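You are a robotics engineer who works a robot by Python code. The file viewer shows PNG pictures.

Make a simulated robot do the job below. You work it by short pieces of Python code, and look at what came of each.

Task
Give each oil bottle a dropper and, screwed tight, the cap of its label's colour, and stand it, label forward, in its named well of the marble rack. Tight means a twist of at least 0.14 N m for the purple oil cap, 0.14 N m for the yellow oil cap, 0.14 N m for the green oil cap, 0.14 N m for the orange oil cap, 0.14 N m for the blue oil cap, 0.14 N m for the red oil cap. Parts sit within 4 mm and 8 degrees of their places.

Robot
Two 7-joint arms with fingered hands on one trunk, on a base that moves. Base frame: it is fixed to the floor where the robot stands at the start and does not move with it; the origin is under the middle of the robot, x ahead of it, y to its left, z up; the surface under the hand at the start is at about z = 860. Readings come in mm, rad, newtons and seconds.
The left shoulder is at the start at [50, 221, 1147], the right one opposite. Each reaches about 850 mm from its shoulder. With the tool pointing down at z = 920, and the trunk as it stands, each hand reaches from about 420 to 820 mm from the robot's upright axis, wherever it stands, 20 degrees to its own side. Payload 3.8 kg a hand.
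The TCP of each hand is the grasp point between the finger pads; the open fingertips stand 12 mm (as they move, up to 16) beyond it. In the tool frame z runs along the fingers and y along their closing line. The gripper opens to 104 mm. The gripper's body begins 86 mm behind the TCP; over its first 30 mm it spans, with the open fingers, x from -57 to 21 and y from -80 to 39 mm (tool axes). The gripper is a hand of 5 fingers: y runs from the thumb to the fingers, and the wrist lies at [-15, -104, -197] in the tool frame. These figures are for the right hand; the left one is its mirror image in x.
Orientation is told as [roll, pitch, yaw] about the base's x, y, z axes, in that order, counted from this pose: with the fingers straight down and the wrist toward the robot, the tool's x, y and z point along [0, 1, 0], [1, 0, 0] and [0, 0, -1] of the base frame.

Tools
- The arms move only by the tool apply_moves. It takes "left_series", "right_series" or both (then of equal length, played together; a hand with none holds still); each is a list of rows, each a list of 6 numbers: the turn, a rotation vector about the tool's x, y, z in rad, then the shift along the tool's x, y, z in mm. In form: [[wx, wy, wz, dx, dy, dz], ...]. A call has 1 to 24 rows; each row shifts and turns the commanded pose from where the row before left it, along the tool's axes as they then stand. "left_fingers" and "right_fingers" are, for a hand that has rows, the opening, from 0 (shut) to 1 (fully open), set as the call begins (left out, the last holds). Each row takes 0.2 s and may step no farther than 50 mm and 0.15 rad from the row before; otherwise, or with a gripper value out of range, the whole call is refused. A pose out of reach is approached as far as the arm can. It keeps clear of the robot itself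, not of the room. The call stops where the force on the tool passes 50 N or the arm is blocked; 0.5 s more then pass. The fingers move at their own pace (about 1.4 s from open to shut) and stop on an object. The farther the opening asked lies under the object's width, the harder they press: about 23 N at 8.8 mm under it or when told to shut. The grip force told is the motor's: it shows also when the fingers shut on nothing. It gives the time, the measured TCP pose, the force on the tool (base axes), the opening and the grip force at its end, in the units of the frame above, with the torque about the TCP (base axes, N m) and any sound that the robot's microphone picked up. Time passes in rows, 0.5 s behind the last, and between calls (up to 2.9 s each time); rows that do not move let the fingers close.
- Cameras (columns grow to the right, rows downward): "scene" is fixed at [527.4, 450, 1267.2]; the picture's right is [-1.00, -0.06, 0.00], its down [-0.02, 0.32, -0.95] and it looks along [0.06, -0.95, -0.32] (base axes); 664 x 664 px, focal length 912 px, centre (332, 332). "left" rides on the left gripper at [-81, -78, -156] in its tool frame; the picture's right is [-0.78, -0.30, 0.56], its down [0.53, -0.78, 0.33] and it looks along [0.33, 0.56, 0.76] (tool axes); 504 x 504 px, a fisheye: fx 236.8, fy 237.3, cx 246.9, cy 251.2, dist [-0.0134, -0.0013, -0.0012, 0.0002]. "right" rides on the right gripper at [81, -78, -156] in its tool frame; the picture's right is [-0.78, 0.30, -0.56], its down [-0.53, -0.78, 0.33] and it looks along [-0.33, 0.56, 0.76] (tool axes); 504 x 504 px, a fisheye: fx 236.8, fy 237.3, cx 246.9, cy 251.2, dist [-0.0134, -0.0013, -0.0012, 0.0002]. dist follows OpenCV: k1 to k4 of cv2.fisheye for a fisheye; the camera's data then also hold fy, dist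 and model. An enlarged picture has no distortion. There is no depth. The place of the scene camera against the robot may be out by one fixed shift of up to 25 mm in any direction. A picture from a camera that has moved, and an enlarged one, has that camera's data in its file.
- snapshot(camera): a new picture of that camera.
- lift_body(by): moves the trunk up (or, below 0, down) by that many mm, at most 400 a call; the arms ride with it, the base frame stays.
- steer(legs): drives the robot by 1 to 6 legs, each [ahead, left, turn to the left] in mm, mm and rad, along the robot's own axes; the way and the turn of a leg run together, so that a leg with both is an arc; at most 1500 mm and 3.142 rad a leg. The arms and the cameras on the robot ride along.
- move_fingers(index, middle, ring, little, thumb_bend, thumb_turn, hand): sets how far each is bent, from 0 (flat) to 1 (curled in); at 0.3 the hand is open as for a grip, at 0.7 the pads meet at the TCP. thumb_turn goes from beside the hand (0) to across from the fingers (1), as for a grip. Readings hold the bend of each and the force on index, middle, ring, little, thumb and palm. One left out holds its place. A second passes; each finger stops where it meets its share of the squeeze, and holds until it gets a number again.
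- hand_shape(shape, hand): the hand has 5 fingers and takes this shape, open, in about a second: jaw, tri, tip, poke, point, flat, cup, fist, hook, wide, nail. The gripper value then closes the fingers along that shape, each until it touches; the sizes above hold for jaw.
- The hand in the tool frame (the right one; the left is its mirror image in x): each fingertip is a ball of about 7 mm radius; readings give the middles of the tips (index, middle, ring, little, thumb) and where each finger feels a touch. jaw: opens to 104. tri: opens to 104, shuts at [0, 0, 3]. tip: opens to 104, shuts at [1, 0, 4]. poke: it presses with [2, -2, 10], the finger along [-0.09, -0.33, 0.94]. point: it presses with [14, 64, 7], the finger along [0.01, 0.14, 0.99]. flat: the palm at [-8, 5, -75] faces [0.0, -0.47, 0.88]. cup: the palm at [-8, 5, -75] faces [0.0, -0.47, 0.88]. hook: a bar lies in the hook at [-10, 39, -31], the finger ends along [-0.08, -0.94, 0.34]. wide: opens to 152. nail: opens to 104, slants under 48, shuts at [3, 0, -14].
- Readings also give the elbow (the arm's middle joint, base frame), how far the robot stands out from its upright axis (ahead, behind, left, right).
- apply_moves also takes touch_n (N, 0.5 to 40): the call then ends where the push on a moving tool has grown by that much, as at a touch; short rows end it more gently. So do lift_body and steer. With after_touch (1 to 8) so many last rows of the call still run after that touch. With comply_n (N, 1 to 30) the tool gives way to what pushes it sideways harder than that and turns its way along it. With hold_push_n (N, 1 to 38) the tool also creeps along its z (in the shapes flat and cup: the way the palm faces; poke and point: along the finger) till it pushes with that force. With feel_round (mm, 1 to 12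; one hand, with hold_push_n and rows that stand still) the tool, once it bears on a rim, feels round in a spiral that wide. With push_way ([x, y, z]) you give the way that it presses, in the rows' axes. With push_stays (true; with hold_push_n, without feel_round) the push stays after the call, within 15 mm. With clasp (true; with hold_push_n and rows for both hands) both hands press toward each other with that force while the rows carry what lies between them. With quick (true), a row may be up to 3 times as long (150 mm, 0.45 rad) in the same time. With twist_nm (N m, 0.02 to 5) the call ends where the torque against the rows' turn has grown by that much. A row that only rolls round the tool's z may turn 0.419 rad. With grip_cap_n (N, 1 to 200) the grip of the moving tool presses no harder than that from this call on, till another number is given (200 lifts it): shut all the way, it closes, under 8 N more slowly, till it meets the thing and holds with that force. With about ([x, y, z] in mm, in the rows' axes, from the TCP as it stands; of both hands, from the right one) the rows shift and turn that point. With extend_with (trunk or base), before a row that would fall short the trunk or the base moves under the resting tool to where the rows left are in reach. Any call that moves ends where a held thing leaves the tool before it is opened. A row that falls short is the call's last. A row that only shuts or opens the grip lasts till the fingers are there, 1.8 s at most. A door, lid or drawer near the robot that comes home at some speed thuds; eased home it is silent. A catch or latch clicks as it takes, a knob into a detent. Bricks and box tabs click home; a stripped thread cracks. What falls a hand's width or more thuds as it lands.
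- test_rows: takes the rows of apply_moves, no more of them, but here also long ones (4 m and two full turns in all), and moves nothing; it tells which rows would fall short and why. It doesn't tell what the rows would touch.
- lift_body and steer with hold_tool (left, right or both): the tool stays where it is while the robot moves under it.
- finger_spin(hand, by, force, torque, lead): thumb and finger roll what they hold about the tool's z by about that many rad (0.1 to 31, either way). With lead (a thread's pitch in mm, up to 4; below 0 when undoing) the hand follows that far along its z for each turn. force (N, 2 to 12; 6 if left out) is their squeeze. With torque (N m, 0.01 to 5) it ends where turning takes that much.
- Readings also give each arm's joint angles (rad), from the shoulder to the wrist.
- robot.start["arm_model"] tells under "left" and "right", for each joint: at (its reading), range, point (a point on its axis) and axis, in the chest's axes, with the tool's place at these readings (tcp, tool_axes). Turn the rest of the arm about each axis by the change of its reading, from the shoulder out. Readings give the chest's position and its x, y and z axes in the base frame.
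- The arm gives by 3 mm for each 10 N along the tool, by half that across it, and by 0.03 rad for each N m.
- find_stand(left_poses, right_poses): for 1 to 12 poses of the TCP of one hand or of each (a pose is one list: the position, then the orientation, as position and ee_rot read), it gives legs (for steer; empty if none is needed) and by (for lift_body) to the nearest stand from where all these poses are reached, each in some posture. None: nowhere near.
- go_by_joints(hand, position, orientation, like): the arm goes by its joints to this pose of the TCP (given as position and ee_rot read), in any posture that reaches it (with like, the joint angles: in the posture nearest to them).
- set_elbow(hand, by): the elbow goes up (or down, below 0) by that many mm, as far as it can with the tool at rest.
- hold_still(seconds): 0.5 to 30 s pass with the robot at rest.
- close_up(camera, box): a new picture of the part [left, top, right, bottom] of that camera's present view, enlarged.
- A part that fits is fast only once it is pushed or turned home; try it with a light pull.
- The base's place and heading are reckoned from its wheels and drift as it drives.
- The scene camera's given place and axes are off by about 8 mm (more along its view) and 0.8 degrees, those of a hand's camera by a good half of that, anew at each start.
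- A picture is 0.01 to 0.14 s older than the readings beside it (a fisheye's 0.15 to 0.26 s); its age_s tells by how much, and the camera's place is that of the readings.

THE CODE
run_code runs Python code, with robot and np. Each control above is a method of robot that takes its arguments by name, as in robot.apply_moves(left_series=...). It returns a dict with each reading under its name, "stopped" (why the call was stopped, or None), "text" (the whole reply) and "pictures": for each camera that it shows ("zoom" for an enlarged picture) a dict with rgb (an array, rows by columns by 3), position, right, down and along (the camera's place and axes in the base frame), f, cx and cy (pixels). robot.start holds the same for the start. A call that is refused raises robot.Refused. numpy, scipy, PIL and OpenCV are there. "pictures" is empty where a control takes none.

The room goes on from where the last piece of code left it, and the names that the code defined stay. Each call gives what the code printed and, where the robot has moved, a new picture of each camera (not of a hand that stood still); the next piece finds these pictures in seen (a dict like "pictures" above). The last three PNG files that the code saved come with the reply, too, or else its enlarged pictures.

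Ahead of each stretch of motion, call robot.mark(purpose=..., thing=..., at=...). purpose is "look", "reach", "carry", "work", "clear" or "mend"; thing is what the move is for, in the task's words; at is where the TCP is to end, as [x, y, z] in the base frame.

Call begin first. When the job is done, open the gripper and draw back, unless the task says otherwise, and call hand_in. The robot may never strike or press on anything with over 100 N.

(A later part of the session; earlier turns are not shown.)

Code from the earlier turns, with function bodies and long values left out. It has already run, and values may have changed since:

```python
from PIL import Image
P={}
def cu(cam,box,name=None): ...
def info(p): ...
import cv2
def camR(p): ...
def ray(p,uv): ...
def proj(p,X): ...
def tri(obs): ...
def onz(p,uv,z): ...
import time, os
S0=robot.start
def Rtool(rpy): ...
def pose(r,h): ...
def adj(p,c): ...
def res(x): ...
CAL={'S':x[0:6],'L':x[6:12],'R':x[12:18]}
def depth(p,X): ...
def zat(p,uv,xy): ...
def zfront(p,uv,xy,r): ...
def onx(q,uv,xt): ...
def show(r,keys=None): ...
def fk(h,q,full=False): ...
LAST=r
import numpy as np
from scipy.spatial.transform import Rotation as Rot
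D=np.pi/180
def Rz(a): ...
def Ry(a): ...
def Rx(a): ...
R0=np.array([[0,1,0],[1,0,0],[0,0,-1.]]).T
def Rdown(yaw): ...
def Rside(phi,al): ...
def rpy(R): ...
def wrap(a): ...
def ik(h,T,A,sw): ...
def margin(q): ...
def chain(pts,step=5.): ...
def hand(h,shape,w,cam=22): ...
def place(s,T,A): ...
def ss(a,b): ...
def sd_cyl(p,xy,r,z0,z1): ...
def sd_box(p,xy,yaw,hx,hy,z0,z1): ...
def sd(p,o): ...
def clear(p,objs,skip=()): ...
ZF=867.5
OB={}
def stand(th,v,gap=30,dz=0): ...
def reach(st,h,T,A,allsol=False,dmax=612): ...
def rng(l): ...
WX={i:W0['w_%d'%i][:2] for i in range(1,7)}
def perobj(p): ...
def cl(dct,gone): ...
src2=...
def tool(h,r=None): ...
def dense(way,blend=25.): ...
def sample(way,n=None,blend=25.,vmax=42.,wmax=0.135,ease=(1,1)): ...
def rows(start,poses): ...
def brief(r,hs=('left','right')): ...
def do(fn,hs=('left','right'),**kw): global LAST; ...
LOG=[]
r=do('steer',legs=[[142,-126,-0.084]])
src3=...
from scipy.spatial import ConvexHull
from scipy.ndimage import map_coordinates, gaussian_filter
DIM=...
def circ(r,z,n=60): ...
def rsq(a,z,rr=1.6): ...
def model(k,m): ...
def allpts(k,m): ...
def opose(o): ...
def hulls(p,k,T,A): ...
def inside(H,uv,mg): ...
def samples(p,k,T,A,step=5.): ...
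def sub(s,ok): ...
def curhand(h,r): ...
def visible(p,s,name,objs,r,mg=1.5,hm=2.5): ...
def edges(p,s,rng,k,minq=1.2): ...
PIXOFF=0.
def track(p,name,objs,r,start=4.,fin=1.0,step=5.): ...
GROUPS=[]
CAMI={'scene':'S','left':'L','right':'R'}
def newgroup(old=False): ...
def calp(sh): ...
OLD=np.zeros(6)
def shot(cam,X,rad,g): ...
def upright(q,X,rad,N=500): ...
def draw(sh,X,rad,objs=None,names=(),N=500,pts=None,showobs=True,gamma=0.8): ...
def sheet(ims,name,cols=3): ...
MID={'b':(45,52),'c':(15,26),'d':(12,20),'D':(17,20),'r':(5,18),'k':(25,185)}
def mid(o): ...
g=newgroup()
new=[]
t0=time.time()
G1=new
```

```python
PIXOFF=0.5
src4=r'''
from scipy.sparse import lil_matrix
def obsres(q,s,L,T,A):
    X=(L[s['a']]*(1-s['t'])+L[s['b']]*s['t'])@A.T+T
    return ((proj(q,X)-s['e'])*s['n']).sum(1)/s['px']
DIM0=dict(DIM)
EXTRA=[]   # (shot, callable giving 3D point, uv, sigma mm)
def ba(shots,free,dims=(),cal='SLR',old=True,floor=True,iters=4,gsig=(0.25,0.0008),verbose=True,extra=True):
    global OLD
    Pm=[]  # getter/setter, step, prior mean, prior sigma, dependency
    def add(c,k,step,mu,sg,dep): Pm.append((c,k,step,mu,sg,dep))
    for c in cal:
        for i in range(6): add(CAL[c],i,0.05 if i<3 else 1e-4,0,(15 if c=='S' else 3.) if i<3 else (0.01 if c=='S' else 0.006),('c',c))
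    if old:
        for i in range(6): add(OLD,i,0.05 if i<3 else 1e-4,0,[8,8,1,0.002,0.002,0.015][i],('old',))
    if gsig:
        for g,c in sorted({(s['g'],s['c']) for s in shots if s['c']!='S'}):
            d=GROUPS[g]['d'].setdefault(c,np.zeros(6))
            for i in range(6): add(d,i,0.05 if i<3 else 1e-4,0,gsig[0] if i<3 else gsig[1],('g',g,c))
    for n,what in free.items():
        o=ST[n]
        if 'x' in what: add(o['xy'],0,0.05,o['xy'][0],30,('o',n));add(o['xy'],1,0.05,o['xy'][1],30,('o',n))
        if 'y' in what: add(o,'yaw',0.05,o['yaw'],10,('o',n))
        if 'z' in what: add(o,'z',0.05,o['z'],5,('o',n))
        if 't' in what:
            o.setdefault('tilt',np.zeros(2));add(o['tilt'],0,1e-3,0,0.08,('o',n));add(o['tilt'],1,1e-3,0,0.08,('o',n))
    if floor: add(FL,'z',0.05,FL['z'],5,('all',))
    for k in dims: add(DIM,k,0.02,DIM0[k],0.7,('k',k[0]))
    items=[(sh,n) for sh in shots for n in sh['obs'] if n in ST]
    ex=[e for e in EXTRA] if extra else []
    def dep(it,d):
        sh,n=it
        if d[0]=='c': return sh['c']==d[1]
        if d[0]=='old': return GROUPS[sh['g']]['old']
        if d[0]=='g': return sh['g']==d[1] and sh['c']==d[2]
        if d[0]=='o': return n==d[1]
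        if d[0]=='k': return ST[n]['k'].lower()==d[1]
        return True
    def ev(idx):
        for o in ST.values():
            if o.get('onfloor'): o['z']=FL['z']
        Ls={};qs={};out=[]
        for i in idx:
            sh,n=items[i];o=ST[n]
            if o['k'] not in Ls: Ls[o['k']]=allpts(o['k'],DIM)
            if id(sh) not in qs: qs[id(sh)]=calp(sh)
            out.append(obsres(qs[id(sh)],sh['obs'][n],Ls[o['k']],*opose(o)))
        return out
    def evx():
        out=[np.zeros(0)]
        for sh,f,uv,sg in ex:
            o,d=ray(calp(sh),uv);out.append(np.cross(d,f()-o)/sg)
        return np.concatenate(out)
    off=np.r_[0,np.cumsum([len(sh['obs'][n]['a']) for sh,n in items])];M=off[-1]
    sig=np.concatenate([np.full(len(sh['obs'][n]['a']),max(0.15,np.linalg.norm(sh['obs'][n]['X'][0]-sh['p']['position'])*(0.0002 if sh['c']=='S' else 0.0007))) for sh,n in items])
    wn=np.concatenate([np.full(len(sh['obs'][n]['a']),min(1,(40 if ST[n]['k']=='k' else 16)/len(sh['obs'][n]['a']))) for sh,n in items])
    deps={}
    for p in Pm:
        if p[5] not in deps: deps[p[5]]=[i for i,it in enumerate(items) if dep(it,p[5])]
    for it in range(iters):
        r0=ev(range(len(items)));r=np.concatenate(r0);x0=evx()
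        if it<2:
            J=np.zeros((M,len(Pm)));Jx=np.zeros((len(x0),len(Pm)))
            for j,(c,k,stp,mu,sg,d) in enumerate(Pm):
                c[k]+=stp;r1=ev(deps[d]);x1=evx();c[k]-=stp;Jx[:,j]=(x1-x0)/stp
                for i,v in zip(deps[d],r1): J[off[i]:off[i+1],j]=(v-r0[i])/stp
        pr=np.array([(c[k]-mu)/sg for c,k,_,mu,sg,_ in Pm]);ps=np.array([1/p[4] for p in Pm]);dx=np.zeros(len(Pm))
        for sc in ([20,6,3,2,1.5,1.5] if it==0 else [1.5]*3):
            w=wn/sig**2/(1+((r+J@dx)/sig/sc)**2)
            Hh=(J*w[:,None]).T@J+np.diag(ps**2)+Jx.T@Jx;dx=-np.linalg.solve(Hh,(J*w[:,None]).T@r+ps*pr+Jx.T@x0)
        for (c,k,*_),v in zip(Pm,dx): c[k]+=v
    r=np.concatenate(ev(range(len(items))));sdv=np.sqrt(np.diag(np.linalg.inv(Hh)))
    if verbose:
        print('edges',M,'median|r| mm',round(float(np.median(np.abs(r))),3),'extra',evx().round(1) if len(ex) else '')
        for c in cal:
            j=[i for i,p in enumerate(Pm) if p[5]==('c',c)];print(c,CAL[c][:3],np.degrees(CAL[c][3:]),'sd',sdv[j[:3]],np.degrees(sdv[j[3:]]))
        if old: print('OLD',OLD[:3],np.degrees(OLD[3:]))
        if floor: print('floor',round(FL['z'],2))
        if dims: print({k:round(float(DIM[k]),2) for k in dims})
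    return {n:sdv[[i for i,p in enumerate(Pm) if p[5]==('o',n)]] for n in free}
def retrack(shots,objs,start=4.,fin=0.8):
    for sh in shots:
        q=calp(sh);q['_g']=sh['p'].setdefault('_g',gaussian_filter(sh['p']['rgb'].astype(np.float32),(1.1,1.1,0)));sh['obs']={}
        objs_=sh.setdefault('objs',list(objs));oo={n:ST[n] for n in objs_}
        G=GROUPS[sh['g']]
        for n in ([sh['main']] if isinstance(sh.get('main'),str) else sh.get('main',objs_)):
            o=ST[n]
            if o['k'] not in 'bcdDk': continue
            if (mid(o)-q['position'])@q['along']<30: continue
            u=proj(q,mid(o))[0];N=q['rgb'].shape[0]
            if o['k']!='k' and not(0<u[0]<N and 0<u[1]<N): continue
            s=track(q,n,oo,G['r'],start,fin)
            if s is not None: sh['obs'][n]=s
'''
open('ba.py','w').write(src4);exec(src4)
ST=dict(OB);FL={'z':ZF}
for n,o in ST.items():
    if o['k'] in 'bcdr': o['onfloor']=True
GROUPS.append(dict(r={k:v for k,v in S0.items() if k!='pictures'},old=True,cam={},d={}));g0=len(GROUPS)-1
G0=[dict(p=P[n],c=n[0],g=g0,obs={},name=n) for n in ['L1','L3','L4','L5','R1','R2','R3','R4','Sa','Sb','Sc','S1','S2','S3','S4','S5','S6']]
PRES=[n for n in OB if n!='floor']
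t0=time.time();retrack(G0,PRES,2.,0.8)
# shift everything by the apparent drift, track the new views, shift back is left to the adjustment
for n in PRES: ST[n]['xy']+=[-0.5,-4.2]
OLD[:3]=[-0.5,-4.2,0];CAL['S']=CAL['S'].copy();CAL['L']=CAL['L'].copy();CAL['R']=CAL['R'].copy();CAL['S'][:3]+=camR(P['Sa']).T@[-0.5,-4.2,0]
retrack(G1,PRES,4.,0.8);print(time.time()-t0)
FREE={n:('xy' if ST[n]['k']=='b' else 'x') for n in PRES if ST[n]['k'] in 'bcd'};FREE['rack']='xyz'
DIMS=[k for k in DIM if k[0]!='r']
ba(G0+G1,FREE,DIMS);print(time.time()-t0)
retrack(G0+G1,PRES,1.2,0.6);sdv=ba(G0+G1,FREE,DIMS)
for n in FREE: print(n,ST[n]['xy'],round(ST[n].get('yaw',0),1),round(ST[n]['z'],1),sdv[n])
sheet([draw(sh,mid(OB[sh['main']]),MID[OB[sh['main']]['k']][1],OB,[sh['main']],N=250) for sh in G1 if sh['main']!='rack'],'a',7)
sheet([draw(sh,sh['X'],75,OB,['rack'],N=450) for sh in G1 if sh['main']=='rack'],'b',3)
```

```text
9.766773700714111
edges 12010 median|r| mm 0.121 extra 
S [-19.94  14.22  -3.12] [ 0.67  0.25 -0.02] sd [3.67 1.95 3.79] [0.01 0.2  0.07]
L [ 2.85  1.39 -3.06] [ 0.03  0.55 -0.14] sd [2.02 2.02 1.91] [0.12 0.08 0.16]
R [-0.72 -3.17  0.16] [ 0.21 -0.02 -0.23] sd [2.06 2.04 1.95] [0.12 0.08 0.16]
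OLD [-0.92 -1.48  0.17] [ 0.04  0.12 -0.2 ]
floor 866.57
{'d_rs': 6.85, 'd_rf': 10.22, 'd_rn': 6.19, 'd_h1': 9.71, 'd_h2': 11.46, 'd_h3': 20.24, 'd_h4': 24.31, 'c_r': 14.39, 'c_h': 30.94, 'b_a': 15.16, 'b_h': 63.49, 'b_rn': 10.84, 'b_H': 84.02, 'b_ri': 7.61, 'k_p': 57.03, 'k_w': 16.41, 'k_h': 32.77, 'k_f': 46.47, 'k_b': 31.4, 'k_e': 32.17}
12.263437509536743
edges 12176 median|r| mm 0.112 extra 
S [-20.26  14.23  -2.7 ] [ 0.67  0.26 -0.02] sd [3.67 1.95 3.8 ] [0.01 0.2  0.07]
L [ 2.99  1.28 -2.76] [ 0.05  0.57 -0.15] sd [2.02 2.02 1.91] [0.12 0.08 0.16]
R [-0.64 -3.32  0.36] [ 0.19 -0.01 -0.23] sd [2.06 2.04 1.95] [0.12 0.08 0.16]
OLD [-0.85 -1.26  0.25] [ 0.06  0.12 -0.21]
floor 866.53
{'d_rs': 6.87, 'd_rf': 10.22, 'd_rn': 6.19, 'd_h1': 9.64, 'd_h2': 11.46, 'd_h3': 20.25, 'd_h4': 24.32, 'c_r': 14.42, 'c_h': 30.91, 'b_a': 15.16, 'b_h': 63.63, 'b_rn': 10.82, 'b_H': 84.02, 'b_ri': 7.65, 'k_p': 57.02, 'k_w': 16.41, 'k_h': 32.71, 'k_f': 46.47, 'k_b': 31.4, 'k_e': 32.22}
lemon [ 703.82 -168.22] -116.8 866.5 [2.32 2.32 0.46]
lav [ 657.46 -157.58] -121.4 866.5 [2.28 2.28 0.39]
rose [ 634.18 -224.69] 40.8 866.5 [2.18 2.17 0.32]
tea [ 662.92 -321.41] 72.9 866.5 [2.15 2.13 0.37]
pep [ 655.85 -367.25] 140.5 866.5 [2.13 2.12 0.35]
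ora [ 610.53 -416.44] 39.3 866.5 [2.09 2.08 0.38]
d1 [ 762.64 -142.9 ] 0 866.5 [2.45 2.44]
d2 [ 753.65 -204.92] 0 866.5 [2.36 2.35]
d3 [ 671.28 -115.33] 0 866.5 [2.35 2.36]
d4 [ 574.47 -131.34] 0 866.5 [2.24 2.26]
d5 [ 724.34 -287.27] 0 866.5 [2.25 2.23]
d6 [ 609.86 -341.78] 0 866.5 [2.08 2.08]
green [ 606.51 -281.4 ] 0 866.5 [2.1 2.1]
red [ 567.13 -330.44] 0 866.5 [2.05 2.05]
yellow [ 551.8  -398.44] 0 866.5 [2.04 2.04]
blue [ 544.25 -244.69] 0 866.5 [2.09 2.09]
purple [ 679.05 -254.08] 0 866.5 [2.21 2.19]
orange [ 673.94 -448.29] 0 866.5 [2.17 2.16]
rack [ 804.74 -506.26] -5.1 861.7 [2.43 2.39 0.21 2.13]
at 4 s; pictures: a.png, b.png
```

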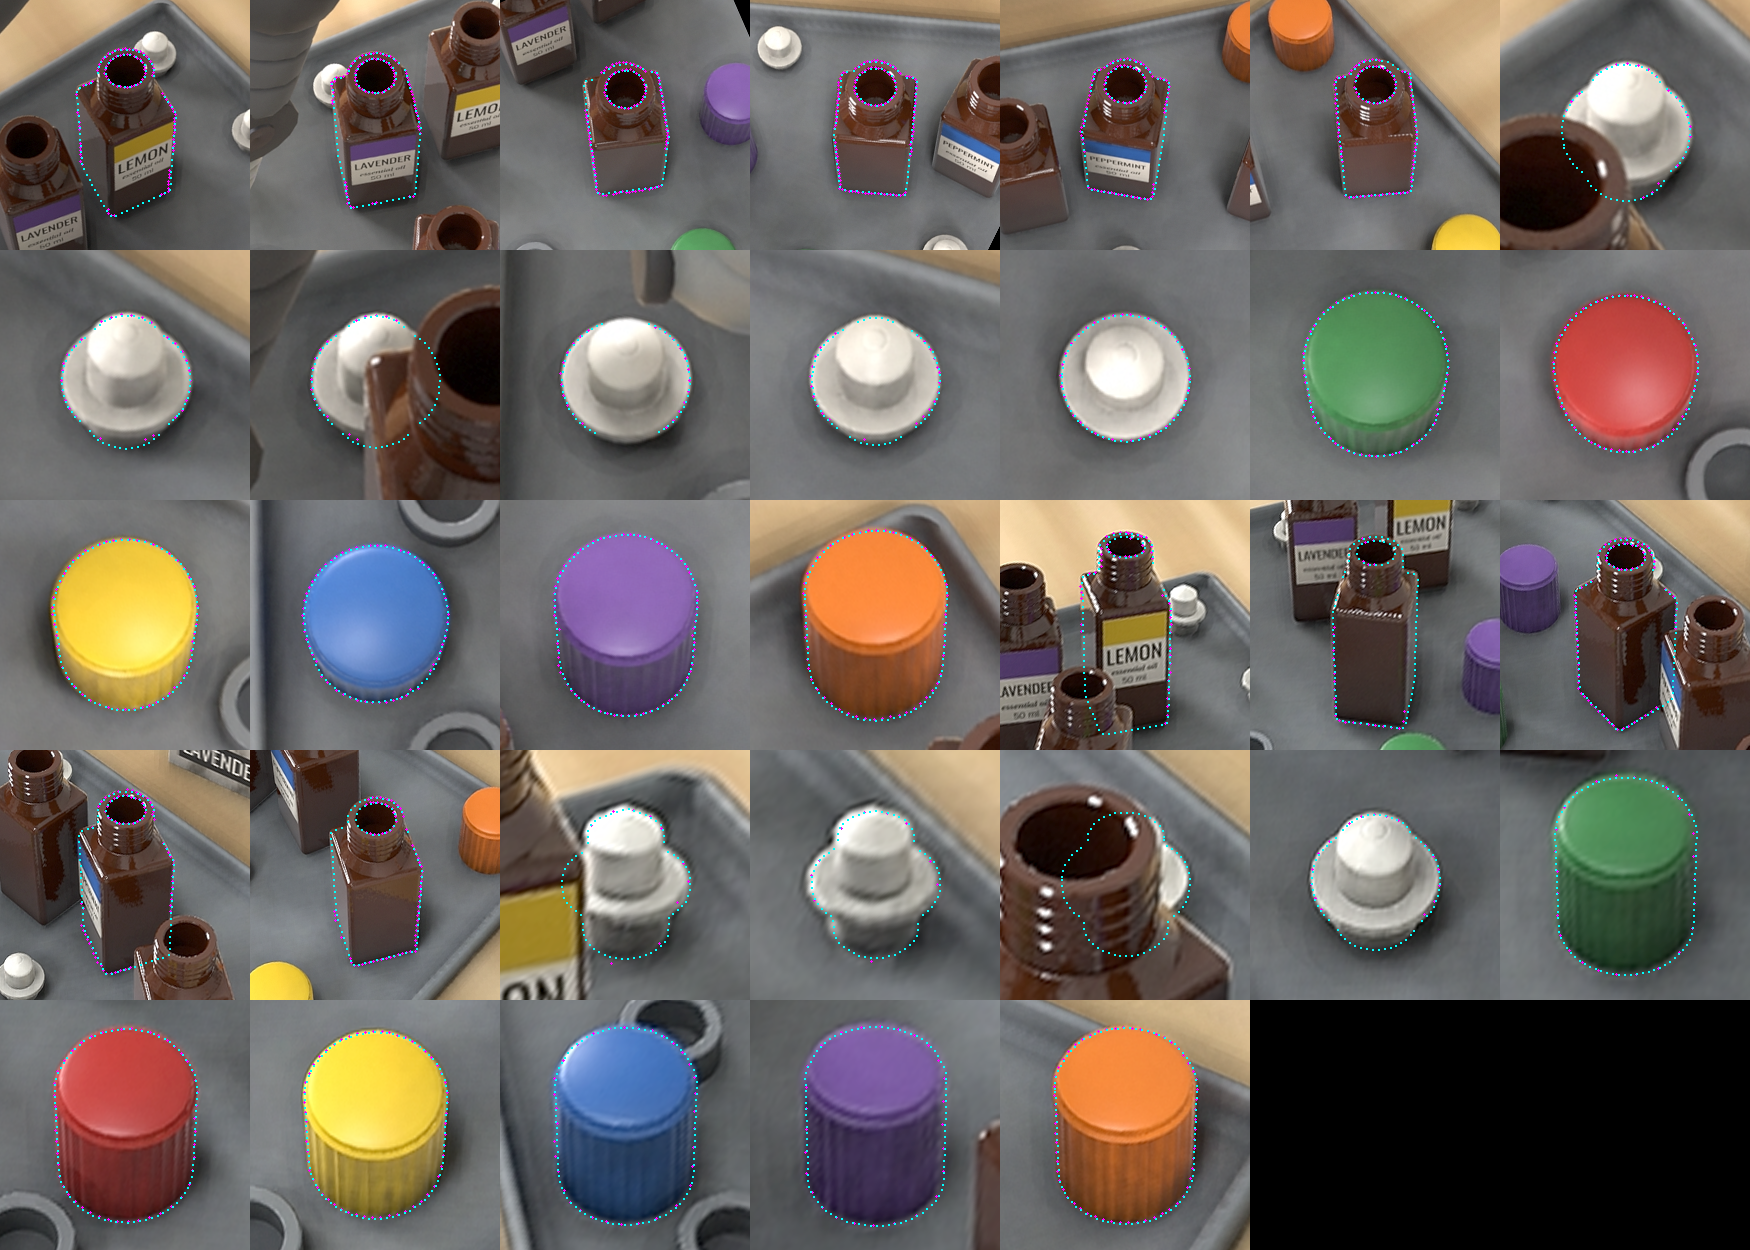

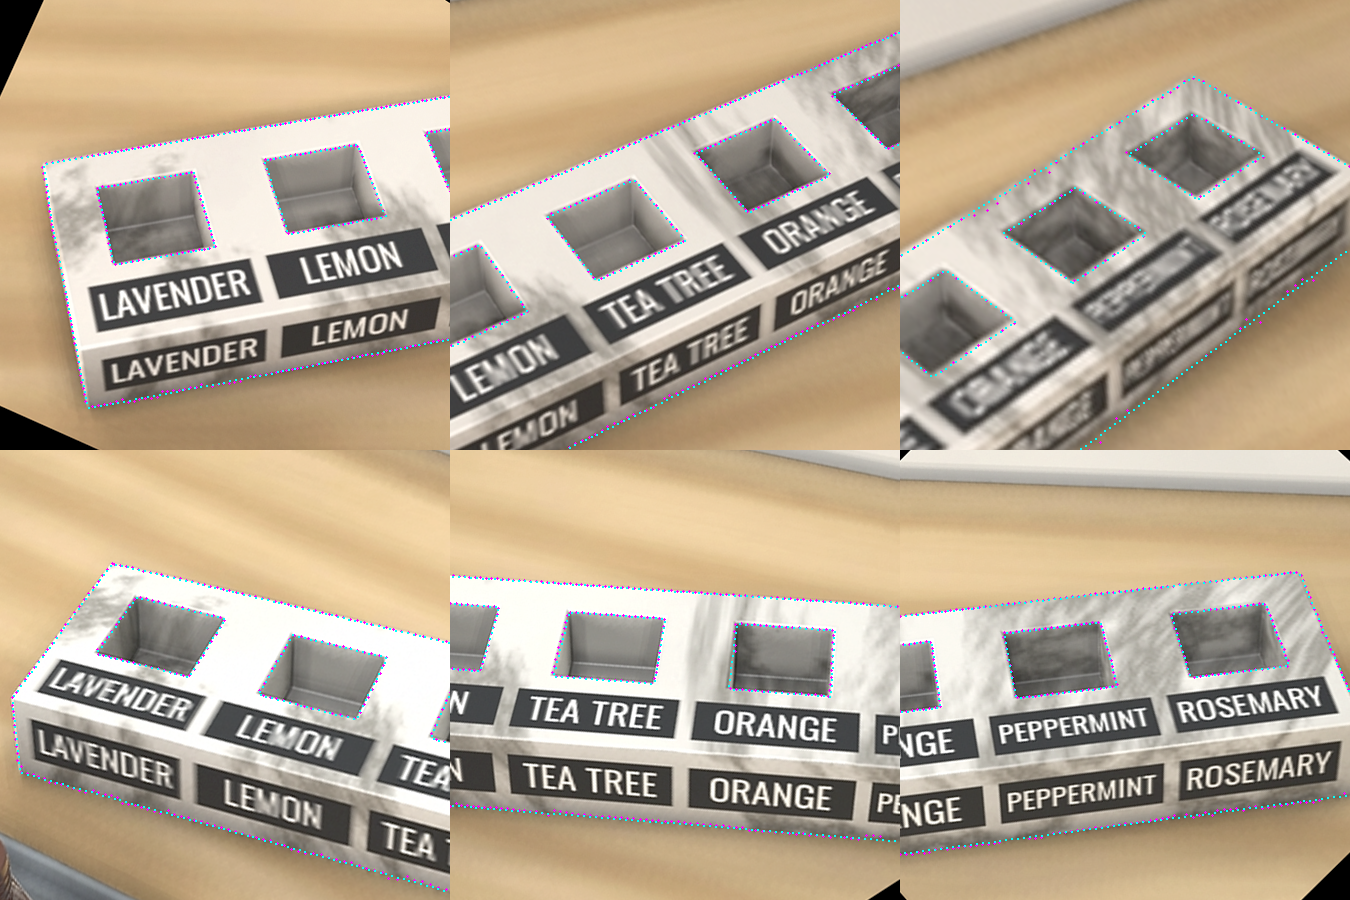

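```python
for n in PRES:
    if ST[n]['k']=='r': ST[n]['xy']+=[3,-0.8];ST[n]['z']=FL['z']
def curst(r=None):
    r=r or LAST;C=np.array(r['chest axes']).T;U,_,Vt=np.linalg.svd(C);return dict(C=U@Vt,c=np.array(r['chest position']))
def well(i):
    o=ST['rack'];return o['xy']+(Rz(o['yaw']*D)@[0,(3.5-i)*DIM['k_p'],0])[:2]
st=curst()
def lst(h,name,T,A,sws=(10,40,70)):
    so=reach(st,h,T,A,True,dmax=620)
    print(name,'d',round(float(np.linalg.norm(so[0][5]-st['c']-st['C']@[39.7,221*(1 if h=='left' else -1),0]))) if so else None)
    for m,sw,j,q,E,Wp in so:
        if round(sw) in sws and m>-0.1: print('   sw',round(sw),'br',j,'m',round(m,2),q,'E',E.round())
for name,xy,z,y in [('d2',ST['d2']['xy'],882,45),('lav',ST['lav']['xy'],965,60),('purple',ST['purple']['xy'],885,60),('w1',well(1),965,-4),('yellow',ST['yellow']['xy'],885,-75),('w6',well(6),965,-30),('d3',ST['d3']['xy'],882,60),('rose150',ST['rose']['xy'],965,150)]:
    lst('right',name,[*xy,z],Rdown(y))
for b,f in [('lav',-31.4),('lemon',-26.8),('rose',-49),('rose',-139),('tea',-107),('pep',-129.5),('ora',-140.7)]:
    lst('left',b,[*ST[b]['xy'],912],Rside(f,30),(20,40,60,80))
```

```text
d2 d 530
   sw 10 br 0 m 0.35 [ 0.9  -0.05 -0.26  1.3   0.49 -1.48 -0.5 ] E [ 391. -350.  955.]
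   sw 10 br 1 m 0.21 [ 0.9  -0.05 -0.26  1.3  -2.65  1.48  2.64] E [ 391. -350.  955.]
   sw 40 br 0 m 0.65 [ 1.05  0.25 -0.69  1.3   0.88 -1.29 -0.27] E [ 405. -427.  989.]
   sw 40 br 1 m 0.13 [ 1.05  0.25 -0.69  1.3  -2.26  1.29  2.87] E [ 405. -427.  989.]
   sw 70 br 0 m 0.84 [ 1.34  0.44 -1.19  1.3   1.25 -1.03 -0.11] E [ 420. -476. 1056.]
   sw 70 br 1 m -0.03 [ 1.34  0.44 -1.19  1.3  -1.89  1.03  3.03] E [ 420. -476. 1056.]
lav d 460
   sw 10 br 0 m 0.18 [ 0.86 -0.09 -0.31  1.67  0.6  -1.83 -0.48] E [ 383. -335.  946.]
   sw 10 br 1 m 0.18 [ 0.86 -0.09 -0.31  1.67 -2.54  1.83  2.66] E [ 383. -335.  946.]
   sw 40 br 0 m 0.44 [ 1.04  0.27 -0.66  1.67  1.01 -1.56 -0.23] E [ 403. -433.  988.]
   sw 40 br 1 m 0.09 [ 1.04  0.27 -0.66  1.67 -2.13  1.56  2.92] E [ 403. -433.  988.]
   sw 70 br 0 m 0.78 [ 1.39  0.52 -1.12  1.67  1.36 -1.22 -0.09] E [ 414. -498. 1074.]
   sw 70 br 1 m -0.05 [ 1.39  0.52 -1.12  1.67 -1.78  1.22  3.05] E [ 414. -498. 1074.]
purple d 475
   sw 40 br 0 m 0.57 [ 0.88  0.44 -0.57  1.6   1.08 -1.44 -0.5 ] E [ 361. -480.  964.]
   sw 40 br 1 m 0.36 [ 0.88  0.44 -0.57  1.6  -2.06  1.44  2.64] E [ 361. -480.  964.]
   sw 70 br 0 m 0.9 [ 1.23  0.71 -1.11  1.6   1.44 -1.1  -0.39] E [ 372. -541. 1047.]
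   sw 70 br 1 m 0.25 [ 1.23  0.71 -1.11  1.6  -1.7   1.1   2.75] E [ 372. -541. 1047.]
w1 d 544
   sw 10 br 0 m 0.46 [ 1.11  0.06 -0.16  1.21  0.11 -1.52  0.12] E [ 424. -388. 1005.]
   sw 40 br 0 m 0.58 [ 1.23  0.35 -0.61  1.21  0.53 -1.43  0.39] E [ 420. -459. 1037.]
   sw 40 br 1 m 0.25 [ 1.23  0.35 -0.61  1.21 -2.61  1.43 -2.76] E [ 420. -459. 1037.]
   sw 70 br 0 m 0.77 [ 1.49  0.55 -1.15  1.21  0.92 -1.24  0.6 ] E [ 417. -504. 1101.]
   sw 70 br 1 m 0.46 [ 1.49  0.55 -1.15  1.21 -2.22  1.24 -2.54] E [ 417. -504. 1101.]
yellow d 351
w6 d 584
   sw 10 br 0 m 0.63 [ 1.22  0.43 -0.03  0.91  0.14 -1.37  0.16] E [ 406. -496. 1048.]
   sw 40 br 0 m 0.71 [ 1.3   0.66 -0.54  0.91  0.57 -1.3   0.37] E [ 384. -541. 1075.]
   sw 40 br 1 m 0.23 [ 1.3   0.66 -0.54  0.91 -2.57  1.3  -2.78] E [ 384. -541. 1075.]
   sw 70 br 0 m 0.86 [ 1.55  0.82 -1.17  0.91  1.   -1.15  0.53] E [ 370. -567. 1122.]
   sw 70 br 1 m 0.39 [ 1.55  0.82 -1.17  0.91 -2.14  1.15 -2.61] E [ 370. -567. 1122.]
d3 d 489
   sw 40 br 0 m 0.59 [ 0.96  0.19 -0.76  1.53  0.9  -1.38 -0.28] E [ 392. -407.  964.]
   sw 40 br 1 m 0.14 [ 0.96  0.19 -0.76  1.53 -2.24  1.38  2.86] E [ 392. -407.  964.]
   sw 70 br 0 m 0.8 [ 1.29  0.4  -1.22  1.53  1.24 -1.08 -0.11] E [ 421. -463. 1042.]
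   sw 70 br 1 m -0.03 [ 1.29  0.4  -1.22  1.53 -1.9   1.08  3.03] E [ 421. -463. 1042.]
rose150 d 570
   sw 70 br 0 m 0.02 [ 1.54  0.26 -1.18  1.02  1.88 -1.99 -1.81] E [ 451. -426. 1107.]
   sw 70 br 1 m 0.02 [ 1.54  0.26 -1.18  1.02 -1.26  1.99  1.33] E [ 451. -426. 1107.]
lav d 374
   sw 20 br 0 m 0.47 [ 0.34  0.13 -0.81  2.05 -0.76 -1.46  2.19] E [284.  97. 865.]
   sw 20 br 1 m 0.47 [ 0.34  0.13 -0.81  2.05  2.39  1.46 -0.95] E [284.  97. 865.]
   sw 40 br 0 m 0.38 [ 0.59  0.32 -1.03  2.05 -0.56 -1.63  2.41] E [350. 143. 898.]
   sw 40 br 1 m 0.28 [ 0.59  0.32 -1.03  2.05  2.59  1.63 -0.73] E [350. 143. 898.]
   sw 60 br 0 m 0.26 [ 0.9   0.45 -1.3   2.05 -0.32 -1.75  2.67] E [410. 170. 953.]
   sw 60 br 1 m 0.04 [ 0.9   0.45 -1.3   2.05  2.82  1.75 -0.47] E [410. 170. 953.]
   sw 80 br 0 m 0.05 [ 1.25  0.48 -1.62  2.05 -0.05 -1.8   2.95] E [ 458.  174. 1024.]
lemon d 423
   sw 20 br 0 m 0.43 [ 0.46  0.03 -0.78  1.84 -0.77 -1.46  2.24] E [316.  65. 876.]
   sw 20 br 1 m 0.43 [ 0.46  0.03 -0.78  1.84  2.37  1.46 -0.9 ] E [316.  65. 876.]
   sw 40 br 0 m 0.39 [ 0.69  0.21 -1.    1.84 -0.54 -1.62  2.44] E [373. 110. 907.]
   sw 40 br 1 m 0.27 [ 0.69  0.21 -1.    1.84  2.6   1.62 -0.7 ] E [373. 110. 907.]
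   sw 60 br 0 m 0.28 [ 0.96  0.34 -1.27  1.84 -0.29 -1.73  2.69] E [426. 138. 959.]
   sw 60 br 1 m 0.01 [ 0.96  0.34 -1.27  1.84  2.85  1.73 -0.46] E [426. 138. 959.]
   sw 80 br 0 m 0.05 [ 1.27  0.38 -1.57  1.84 -0.01 -1.77  2.95] E [ 467.  146. 1026.]
rose d 369
   sw 20 br 0 m 0.45 [ 0.33  0.14 -0.85  2.07 -0.6  -1.26  2.04] E [281.  98. 864.]
   sw 20 br 1 m 0.32 [ 0.33  0.14 -0.85  2.07  2.54  1.26 -1.1 ] E [281.  98. 864.]
   sw 40 br 0 m 0.45 [ 0.59  0.32 -1.06  2.07 -0.45 -1.41  2.3 ] E [348. 142. 897.]
   sw 40 br 1 m 0.17 [ 0.59  0.32 -1.06  2.07  2.69  1.41 -0.85] E [348. 142. 897.]
   sw 60 br 0 m 0.44 [ 0.9   0.43 -1.33  2.07 -0.28 -1.51  2.56] E [410. 166. 952.]
   sw 60 br 1 m -0.0 [ 0.9   0.43 -1.33  2.07  2.86  1.51 -0.58] E [410. 166. 952.]
   sw 80 br 0 m 0.16 [ 1.25  0.46 -1.64  2.07 -0.08 -1.56  2.84] E [ 459.  169. 1023.]
rose d 529
   sw 20 br 0 m 0.52 [ 0.78  0.12 -0.38  1.31  1.42 -1.44  0.05] E [403.  95. 930.]
   sw 20 br 1 m -0.09 [ 0.78  0.12 -0.38  1.31 -1.72  1.44 -3.09] E [403.  95. 930.]
   sw 40 br 0 m 0.72 [ 0.89  0.32 -0.67  1.31  1.71 -1.24  0.05] E [422. 142. 956.]
   sw 40 br 1 m -0.09 [ 0.89  0.32 -0.67  1.31 -1.43  1.24 -3.09] E [422. 142. 956.]
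   sw 60 br 0 m 0.84 [ 1.07  0.47 -1.01  1.31  2.02 -1.05 -0.01] E [442. 176. 997.]
   sw 80 br 0 m 0.47 [ 1.31  0.55 -1.39  1.31  2.39 -0.89 -0.15] E [ 462.  192. 1048.]
   sw 80 br 1 m 0.02 [ 1.31  0.55 -1.39  1.31 -0.75  0.89  2.99] E [ 462.  192. 1048.]
tea d 482
   sw 20 br 0 m 0.44 [ 0.63  0.04 -0.55  1.57  0.86 -0.92  0.68] E [365.  71. 901.]
   sw 20 br 1 m 0.44 [ 0.63  0.04 -0.55  1.57 -2.29  0.92 -2.46] E [365.  71. 901.]
   sw 40 br 0 m 0.65 [ 0.79  0.25 -0.81  1.57  0.99 -0.73  0.87] E [401. 120. 930.]
   sw 40 br 1 m 0.65 [ 0.79  0.25 -0.81  1.57 -2.16  0.73 -2.27] E [401. 120. 930.]
   sw 60 br 0 m 0.8 [ 1.01  0.39 -1.11  1.57  1.08 -0.53  1.07] E [436. 155. 978.]
   sw 60 br 1 m 0.8 [ 1.01  0.39 -1.11  1.57 -2.06  0.53 -2.07] E [436. 155. 978.]
   sw 80 br 0 m 0.87 [ 1.29  0.47 -1.46  1.57  1.11 -0.32  1.32] E [ 465.  170. 1038.]
   sw 80 br 1 m 0.83 [ 1.29  0.47 -1.46  1.57 -2.03  0.32 -1.82] E [ 465.  170. 1038.]
pep d 563
   sw 20 br 0 m 0.29 [ 0.9  -0.11 -0.54  1.07  1.25 -1.1   0.17] E [418.  20. 956.]
   sw 20 br 1 m 0.03 [ 0.9  -0.11 -0.54  1.07 -1.89  1.1  -2.97] E [418.  20. 956.]
   sw 40 br 0 m 0.43 [ 1.02  0.03 -0.83  1.07  1.54 -0.93  0.2 ] E [442.  54. 976.]
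   sw 40 br 1 m 0.07 [ 1.02  0.03 -0.83  1.07 -1.6   0.93 -2.94] E [442.  54. 976.]
   sw 60 br 0 m 0.54 [ 1.17  0.14 -1.13  1.07  1.87 -0.76  0.17] E [ 465.   78. 1008.]
   sw 60 br 1 m 0.04 [ 1.17  0.14 -1.13  1.07 -1.27  0.76 -2.97] E [ 465.   78. 1008.]
   sw 80 br 0 m 0.59 [ 1.36  0.19 -1.46  1.07  2.27 -0.62  0.05] E [ 483.   89. 1049.]
   sw 80 br 1 m -0.09 [ 1.36  0.19 -1.46  1.07 -0.87  0.62 -3.09] E [ 483.   89. 1049.]
ora d 587
   sw 20 br 0 m 0.15 [ 0.99 -0.25 -0.57  0.87  1.32 -1.16  0.02] E [423. -20. 981.]
   sw 40 br 0 m 0.27 [ 1.09 -0.13 -0.87  0.87  1.64 -1.02  0.04] E [444.   5. 996.]
   sw 60 br 0 m 0.35 [ 1.22 -0.05 -1.17  0.87  1.98 -0.89 -0.  ] E [ 464.   22. 1021.]
   sw 80 br 0 m 0.39 [ 1.37 -0.01 -1.48  0.87  2.37 -0.78 -0.11] E [ 479.   30. 1053.]
   sw 80 br 1 m -0.03 [ 1.37 -0.01 -1.48  0.87 -0.77  0.78  3.03] E [ 479.   30. 1053.]
at 4 s; pictures: none, as the robot has not moved
```

```python
src5=r'''
def objs_now(): 
    d={n:ST[n] for n in PRES};d['floor']=dict(k='g',xy=None,z=FL['z']);return d
def held_spheres(kind):
    if kind=='d': return np.array([[0,0,9,7.2],[0,0,14,7.2],[0,0,8,10.4]])
    if kind=='c': return np.array([[0,0,z,14.5] for z in(2,8)])
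    if kind=='b': return np.array([[0,0,z,19.] for z in range(30,76,8)])
def arm_spheres(h,T,A,sw):
    st=curst();r=ik(h,st['C'].T@(T-st['c']),st['C'].T@A,sw*D)
    if r is None: return None,None
    E=st['C']@r[1]+st['c'];W=st['C']@r[2]+st['c']
    return np.array([[*(E+(W-E)*k),r_] for k,r_ in zip(np.linspace(0,1,9),[58,50,42,38,36,36,38,45,52])]),r[0][0]
def swivel(h,r=None):
    r=r or LAST;st=curst(r);T,A=tool(h,r);q=np.array(r[h+'_joint angles'])
    return min((np.abs(x[0][0][:3]-q[:3]).sum(),s) for s in range(-60,150,2) for x in [ik(h,st['C'].T@(T-st['c']),st['C'].T@A,s*D)] if x is not None)[1]
def check(L=None,R=None,wl=None,wr=None,skipL=(),skipR=(),held=None,sw=None):
    n=len(L or R);O=objs_now();out={};Sp={}
    for h,ps,w in(('left',L,wl),('right',R,wr)):
        w=LAST[h+'_grip_width'] if w is None else w
        ps=ps or [tool(h)]*n;Sp[h]=[]
        s0=(sw or {}).get(h) or swivel(h);ms=[];cl=[]
        for i,(T,A) in enumerate(ps):
            s=hand(h,LAST[h+'_shape'],w)
            if h=='right' and held: s=np.r_[s,held_spheres(held)]
            s=place(s,T,A);a,q=arm_spheres(h,T,A,s0)
            if a is not None: ms.append(round(margin(q),2));s=np.r_[s,a[2:]]
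            else: ms.append(None)
            Sp[h].append(s);c=clear(s,O,skipL if h=='left' else skipR);cl.append((round(c[0]),c[1]))
        if (L if h=='left' else R): print(h,'sw',s0,'clear',cl,'\n   joint margin',ms)
    print('hand-hand',[round(ss(a,b)) for a,b in zip(Sp['left'],Sp['right'])])
def plan(L=None,R=None,**kw):
    n=max(len(sample([tool(h)]+w,**kw)) for h,w in(('left',L),('right',R)) if w)
    return [sample([tool(h)]+w,n=n,**kw) if w else None for h,w in(('left',L),('right',R))]
def series(L,R):
    kw={}
    if L: kw['left_series']=rows(tool('left'),L)
    if R: kw['right_series']=rows(tool('right'),R)
    return kw
def dry(L,R):
    t=robot.test_rows(**series(L,R))['text'];print([l for l in t.split('\n') if 'fingertips' not in l]);return 'every row is in reach' in t
def go(L=None,R=None,wl=None,wr=None,**kw):
    if wl is not None: kw['left_fingers']=wl/104
    if wr is not None: kw['right_fingers']=wr/104
    return do('apply_moves',hs=[h for h,x in(('left',L),('right',R)) if x],**series(L,R),**kw)
def lgrasp(b,phi,al=30,hz=47,back=0):
    o=ST[b];f=o['yaw']+90*round((phi-o['yaw'])/90);A=Rside(f,al)
    return np.array([*o['xy'],FL['z']+hz])-A[:,2]*(3+back),A
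def survey(cams,names,rad=None,start=3.):
    g=newgroup();new=[]
    for cam in cams:
        for n in names:
            o=ST[n];sh=shot(cam,mid(o),rad or MID[o['k']][1],g)
            if sh: sh['main']=n;new.append(sh)
    retrack(new,PRES,start,0.7);return new
def look(new,name='a',cols=4,N=330):
    sheet([draw(sh,sh.get('X',mid(ST[sh['main']])),sh.get('rad',MID[ST[sh['main']]['k']][1]*1.15),ST,[sh['main']],N=N) for sh in new],name,cols)
'''
open('chk.py','w').write(src5);exec(src5)
ALL=G0+G1
Tg,Ag=lgrasp('lav',-31,back=70);T0,A0_=tool('left')
L,_=plan(L=[(Tg+[-25,15,50],Ag),(Tg,Ag)],blend=40)
print(len(L));check(L=L,wl=52);dry(L,None)
check(L=[lgrasp('lav',-31,back=b) for b in (60,40,30,20,10,0)],wl=48,sw={'left':50},skipL=['lav'])
```

```text
15
left sw 68 clear [(132, 'rose'), (128, 'rose'), (122, 'lav'), (113, 'lav'), (105, 'lav'), (97, 'lav'), (91, 'lav'), (85, 'lav'), (82, 'lav'), (81, 'lav'), (82, 'lav'), (85, 'lav'), (72, 'lav'), (54, 'lav'), (45, 'lav')] 
   joint margin [0.01, 0.02, 0.02, 0.03, 0.03, 0.03, 0.03, 0.02, 0.01, -0.0, -0.02, -0.04, -0.02, 0.04, 0.06]
hand-hand [213, 220, 231, 243, 255, 267, 279, 292, 305, 317, 330, 342, 354, 358, 359]
['left hand would fall short: row 13 (row 13: joint 6, 7 at its end (1 is at the shoulder); short by 8.0 mm and 0.035 rad; another posture of the arm reaches the last pose; with extend_with the robot looks for a place from which the rows are in reach)']
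left sw 50 clear [(38, 'd4'), (24, 'd4'), (19, 'd4'), (16, 'd4'), (13, 'd3'), (9, 'd3')] 
   joint margin [0.17, 0.22, 0.24, 0.26, 0.28, 0.3]
hand-hand [359, 357, 355, 354, 352, 351]
at 4 s; pictures: scene
```

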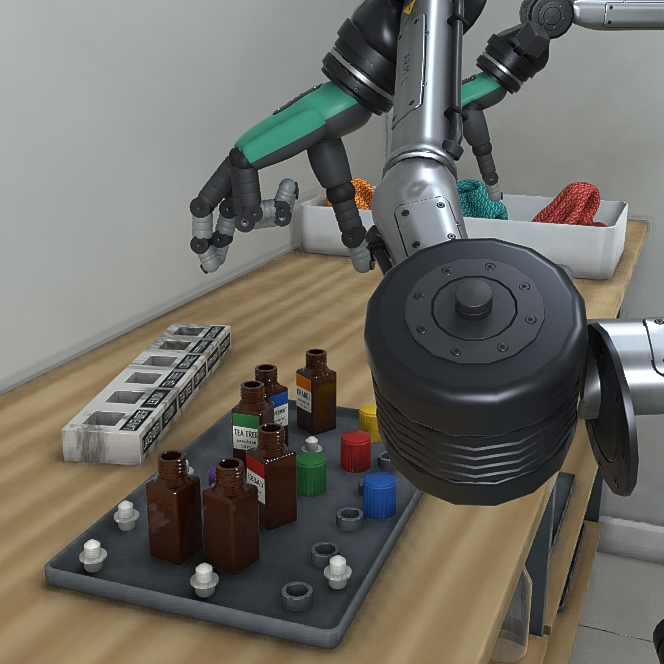

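```python
def qfor(h,T,A,sw):
    st=curst();return ik(h,st['C'].T@(np.array(T)-st['c']),st['C'].T@A,sw*D)[0][0]
def jpath(h,q1,n=12):
    st=curst();q0=np.array(LAST[h+'_joint angles']);out=[]
    for t in np.linspace(0,1,n+1)[1:]:
        T,A=fk(h,q0+(q1-q0)*t);out.append((st['C']@T+st['c'],st['C']@A))
    return out
Tg,Ag=lgrasp('lav',-31,back=60);qL=qfor('left',Tg,Ag,45);print(qL)
jp=jpath('left',qL);print([p[0].round() for p in jp]);check(L=jp)
TR=np.array([*ST['d2']['xy'],1000.])+[-10,-15,0];AR=Rdown(45);qR=qfor('right',TR,AR,60);print(qR)
jr=jpath('right',qR);print([p[0].round() for p in jr]);check(L=[(Tg,Ag)]*12,R=jr,sw={'left':45,'right':60})
check(L=[lgrasp('lav',-31)]*5,R=[(np.array([*ST['d2']['xy'],882.5]),Rdown(y)) for y in(30,40,50,60,70)],wl=30,wr=30,skipR=['d2','floor'],sw={'left':45,'right':60})
check(L=[lgrasp('lav',-31)]*5,R=[(np.array([*ST['purple']['xy'],885.]),Rdown(y)) for y in(40,50,60,70,80)],wl=30,wr=42,skipR=['purple','floor'],sw={'left':45,'right':60})
check(L=[lgrasp('lav',-31)]*5,R=[(np.array([*ST['lav']['xy'],955.]),Rdown(y)) for y in(40,50,60,70,80)],wl=30,wr=42,skipR=['lav','floor'],sw={'left':45,'right':60})
```

```text
[ 0.62  0.45 -1.09  2.29 -0.51 -1.8   2.42]
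[array([ 628., -214., 1075.]), array([ 638., -209., 1054.]), array([ 646., -203., 1035.]), array([ 651., -197., 1017.]), array([ 654., -190., 1000.]), array([ 655., -182.,  986.]), array([ 653., -174.,  973.]), array([ 648., -166.,  963.]), array([ 642., -157.,  955.]), array([ 634., -148.,  950.]), array([ 623., -139.,  946.]), array([ 611., -129.,  945.])]
left sw 68 clear [(119, 'lemon'), (97, 'lemon'), (75, 'rose'), (54, 'rose'), (37, 'rose'), (23, 'rose'), (14, 'rose'), (14, 'rose'), (19, 'rose'), (26, 'rose'), (35, 'rose'), (38, 'd4')] 
   joint margin [0.03, 0.06, 0.09, 0.11, 0.13, 0.14, 0.14, 0.14, 0.14, 0.13, 0.11, 0.09]
hand-hand [221, 235, 249, 263, 276, 289, 301, 312, 324, 335, 347, 359]
[ 1.4   0.44 -0.95  1.38  1.23 -1.33 -0.09]
[array([ 497., -594., 1079.]), array([ 525., -587., 1068.]), array([ 555., -575., 1057.]), array([ 585., -558., 1045.]), array([ 615., -534., 1033.]), array([ 645., -504., 1023.]), array([ 672., -469., 1013.]), array([ 696., -427., 1006.]), array([ 716., -381., 1001.]), array([ 731., -330.,  999.]), array([ 740., -276.,  998.]), array([ 744., -220., 1000.])]
left sw 45 clear [(32, 'floor'), (32, 'floor'), (32, 'floor'), (32, 'floor'), (32, 'floor'), (32, 'floor'), (32, 'floor'), (32, 'floor'), (32, 'floor'), (32, 'floor'), (32, 'floor'), (32, 'floor')] 
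   joint margin [0.21, 0.21, 0.21, 0.21, 0.21, 0.21, 0.21, 0.21, 0.21, 0.21, 0.21, 0.21]
right sw 60 clear [(202, 'floor'), (190, 'floor'), (170, 'ora'), (149, 'ora'), (131, 'ora'), (109, 'ora'), (76, 'ora'), (54, 'ora'), (48, 'pep'), (38, 'pep'), (41, 'tea'), (69, 'tea')] 
   joint margin [0.42, 0.48, 0.55, 0.61, 0.68, 0.72, 0.73, 0.73, 0.73, 0.72, 0.7, 0.68]
hand-hand [359, 354, 346, 333, 317, 296, 272, 244, 215, 184, 154, 127]
left sw 45 clear [(0, 'lav'), (0, 'lav'), (0, 'lav'), (0, 'lav'), (0, 'lav')] 
   joint margin [0.33, 0.33, 0.33, 0.33, 0.33]
right sw 60 clear [(23, 'lemon'), (28, 'lemon'), (24, 'd1'), (20, 'd1'), (18, 'd1')] 
   joint margin [0.8, 0.8, 0.79, 0.76, 0.71]
hand-hand [68, 68, 73, 84, 78]
left sw 45 clear [(0, 'lav'), (0, 'lav'), (0, 'lav'), (0, 'lav'), (0, 'lav')] 
   joint margin [0.33, 0.33, 0.33, 0.33, 0.33]
right sw 60 clear [(16, 'tea'), (13, 'tea'), (11, 'tea'), (10, 'tea'), (10, 'tea')] 
   joint margin [0.77, 0.81, 0.79, 0.74, 0.67]
hand-hand [35, 53, 49, 42, 36]
left sw 45 clear [(0, 'lav'), (0, 'lav'), (0, 'lav'), (0, 'lav'), (0, 'lav')] 
   joint margin [0.33, 0.33, 0.33, 0.33, 0.33]
right sw 60 clear [(20, 'lemon'), (25, 'lemon'), (25, 'rose'), (24, 'rose'), (25, 'rose')] 
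   joint margin [0.63, 0.67, 0.68, 0.67, 0.62]
hand-hand [12, 6, 7, 9, 7]
at 4 s; pictures: none, as the robot has not moved
```

```python
def pair(Lp,Rp,wl=30,wr=42):
    a0=hand('left','tri',wl);b0=hand('right','tip',wr);a=place(a0,*Lp);b=place(b0,*Rp)
    d=np.linalg.norm(a[:,None,:3]-b[None,:,:3],axis=2)-a[:,None,3]-b[None,:,3];i,j=np.unravel_index(d.argmin(),d.shape);return round(d.min()),a0[i].round(),b0[j].round()
for al,hz in((30,47),(27,46),(25,45)):
    print(al,hz,clear(place(hand('left','tri',44),*lgrasp('lav',-31,al,hz)),objs_now(),['lav']))
    for y in(45,60,75): print('  ',y,pair(lgrasp('lav',-31,al,hz),(np.array([*ST['lav']['xy'],956.5]),Rdown(y)),wr=26),pair(lgrasp('lav',-31,al,hz),(np.array([*ST['lav']['xy'],956.]),Rdown(y))))
Tg,Ag=lgrasp('lav',-31,27,46,back=60);Tg=Tg+[0,12,55];qL=qfor('left',Tg,Ag,45);print(Tg,qL)
jp=jpath('left',qL);check(L=jp)
```

```text
30 47 (9.852171675079248, 'd3')
   45 (10, array([ -81.,  -78., -156.,   22.]), array([  81.,  -78., -156.,   22.])) (9, array([ -81.,  -78., -156.,   22.]), array([  81.,  -78., -156.,   22.]))
   60 (9, array([ -81.,  -78., -156.,   22.]), array([  81.,  -78., -156.,   22.])) (8, array([ -81.,  -78., -156.,   22.]), array([  81.,  -78., -156.,   22.]))
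   75 (13, array([ -8.,  34., -20.,   8.]), array([ 0., 20.,  3.,  7.])) (9, array([ -8.,  34., -20.,   8.]), array([ 0., 28.,  3.,  7.]))
27 46 (8.229567670584586, 'r1')
   45 (16, array([ -81.,  -78., -156.,   22.]), array([  81.,  -78., -156.,   22.])) (16, array([ -81.,  -78., -156.,   22.]), array([  81.,  -78., -156.,   22.]))
   60 (16, array([ -8.,  31., -11.,   8.]), array([ 0., 20.,  3.,  7.])) (13, array([ -8.,  32., -16.,   8.]), array([ 0., 28.,  3.,  7.]))
   75 (15, array([ -8.,  32., -16.,   8.]), array([ 0., 20.,  3.,  7.])) (11, array([ -8.,  34., -20.,   8.]), array([ 0., 28.,  3.,  7.]))
25 45 (5.890413352687332, 'r1')
   45 (19, array([-8., 29., -7.,  8.]), array([ 0., 20.,  3.,  7.])) (18, array([ -8.,  31., -11.,   8.]), array([ 0., 28.,  3.,  7.]))
   60 (18, array([ -8.,  31., -11.,   8.]), array([ 0., 20.,  3.,  7.])) (15, array([ -8.,  32., -16.,   8.]), array([ 0., 28.,  3.,  7.]))
   75 (16, array([ -8.,  32., -16.,   8.]), array([ 0., 20.,  3.,  7.])) (12, array([ -8.,  34., -20.,   8.]), array([ 0., 28.,  3.,  7.]))
[ 609.54 -116.34  996.13] [ 0.65  0.45 -1.02  2.39 -0.49 -1.85  2.34]
left sw 68 clear [(123, 'lemon'), (105, 'lemon'), (87, 'rose'), (71, 'rose'), (58, 'rose'), (48, 'rose'), (42, 'rose'), (39, 'rose'), (42, 'rose'), (48, 'rose'), (59, 'rose'), (71, 'lav')] 
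   joint margin [0.03, 0.06, 0.08, 0.1, 0.11, 0.12, 0.12, 0.12, 0.11, 0.09, 0.07, 0.05]
hand-hand [220, 232, 245, 257, 270, 282, 293, 305, 318, 330, 344, 358]
at 4 s; pictures: none, as the robot has not moved
```

```python
robot.mark(purpose='reach',thing='lavender oil bottle',at=Tg.round().tolist())
r=do('go_by_joints',hs=['left'],hand='left',position=Tg.tolist(),orientation=rpy(Ag).tolist(),like=qL.tolist())
if not r['stopped']:
    robot.mark(purpose='reach',thing='dropper',at=TR.round().tolist())
    r=do('go_by_joints',hand='right',position=TR.tolist(),orientation=rpy(AR).tolist(),like=qR.tolist())
print(r['chest position'],r['robot x, y, heading'])
```

```text
t 6.4 stopped: None
  left [609.4, -116.3, 995.5] rpy [-63.2   0.1  58.5] F [0.2, -0.5, -0.7] M [-0.01, -0.01, -0.03] w 102.3 grip 0.1 [0.1, 0.0, 0.1, 0.0, 0.1, 0.1]
     q [1.381, 0.623, -1.581, 2.384, 0.045, -1.981, 2.951] elbow [455.6, 215.4, 1063.6] tips [[-7.6, 58.0, 2.9], [8.8, 59.8, 3.6], [-0.4, -59.5, 2.0]]
t 10.1 stopped: None
  left [609.8, -116.2, 995.7] rpy [-63.    0.   58.6] F [-0.3, 0.2, 0.2] M [-0.02, -0.01, 0.0] w 102.3 grip 0.0 [0.1, 0.0, 0.1, 0.0, 0.0, 0.1]
     q [1.381, 0.623, -1.58, 2.384, 0.047, -1.981, 2.95] elbow [458.2, 216.0, 1065.5] tips [[-7.6, 58.0, 2.9], [8.8, 59.8, 3.6], [-0.4, -59.5, 2.0]]
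  right [745.0, -218.9, 999.6] rpy [ 0.1  0.1 45.1] F [-0.8, -0.2, -0.5] M [0.02, 0.04, -0.03] w 103.8 grip 0.0 [0.0, 0.1, 0.0, 0.0, 0.0, 0.1]
     q [1.389, 0.429, -0.923, 1.381, 1.216, -1.344, -0.099] elbow [427.7, -473.5, 1079.6] tips [[0.0, 57.4, 1.9], [0.1, -60.3, 2.6]]
[147.9, -129.9, 1152.1] [135.7, -126.4, -0.081]
at 10 s; pictures: scene, right, left
```

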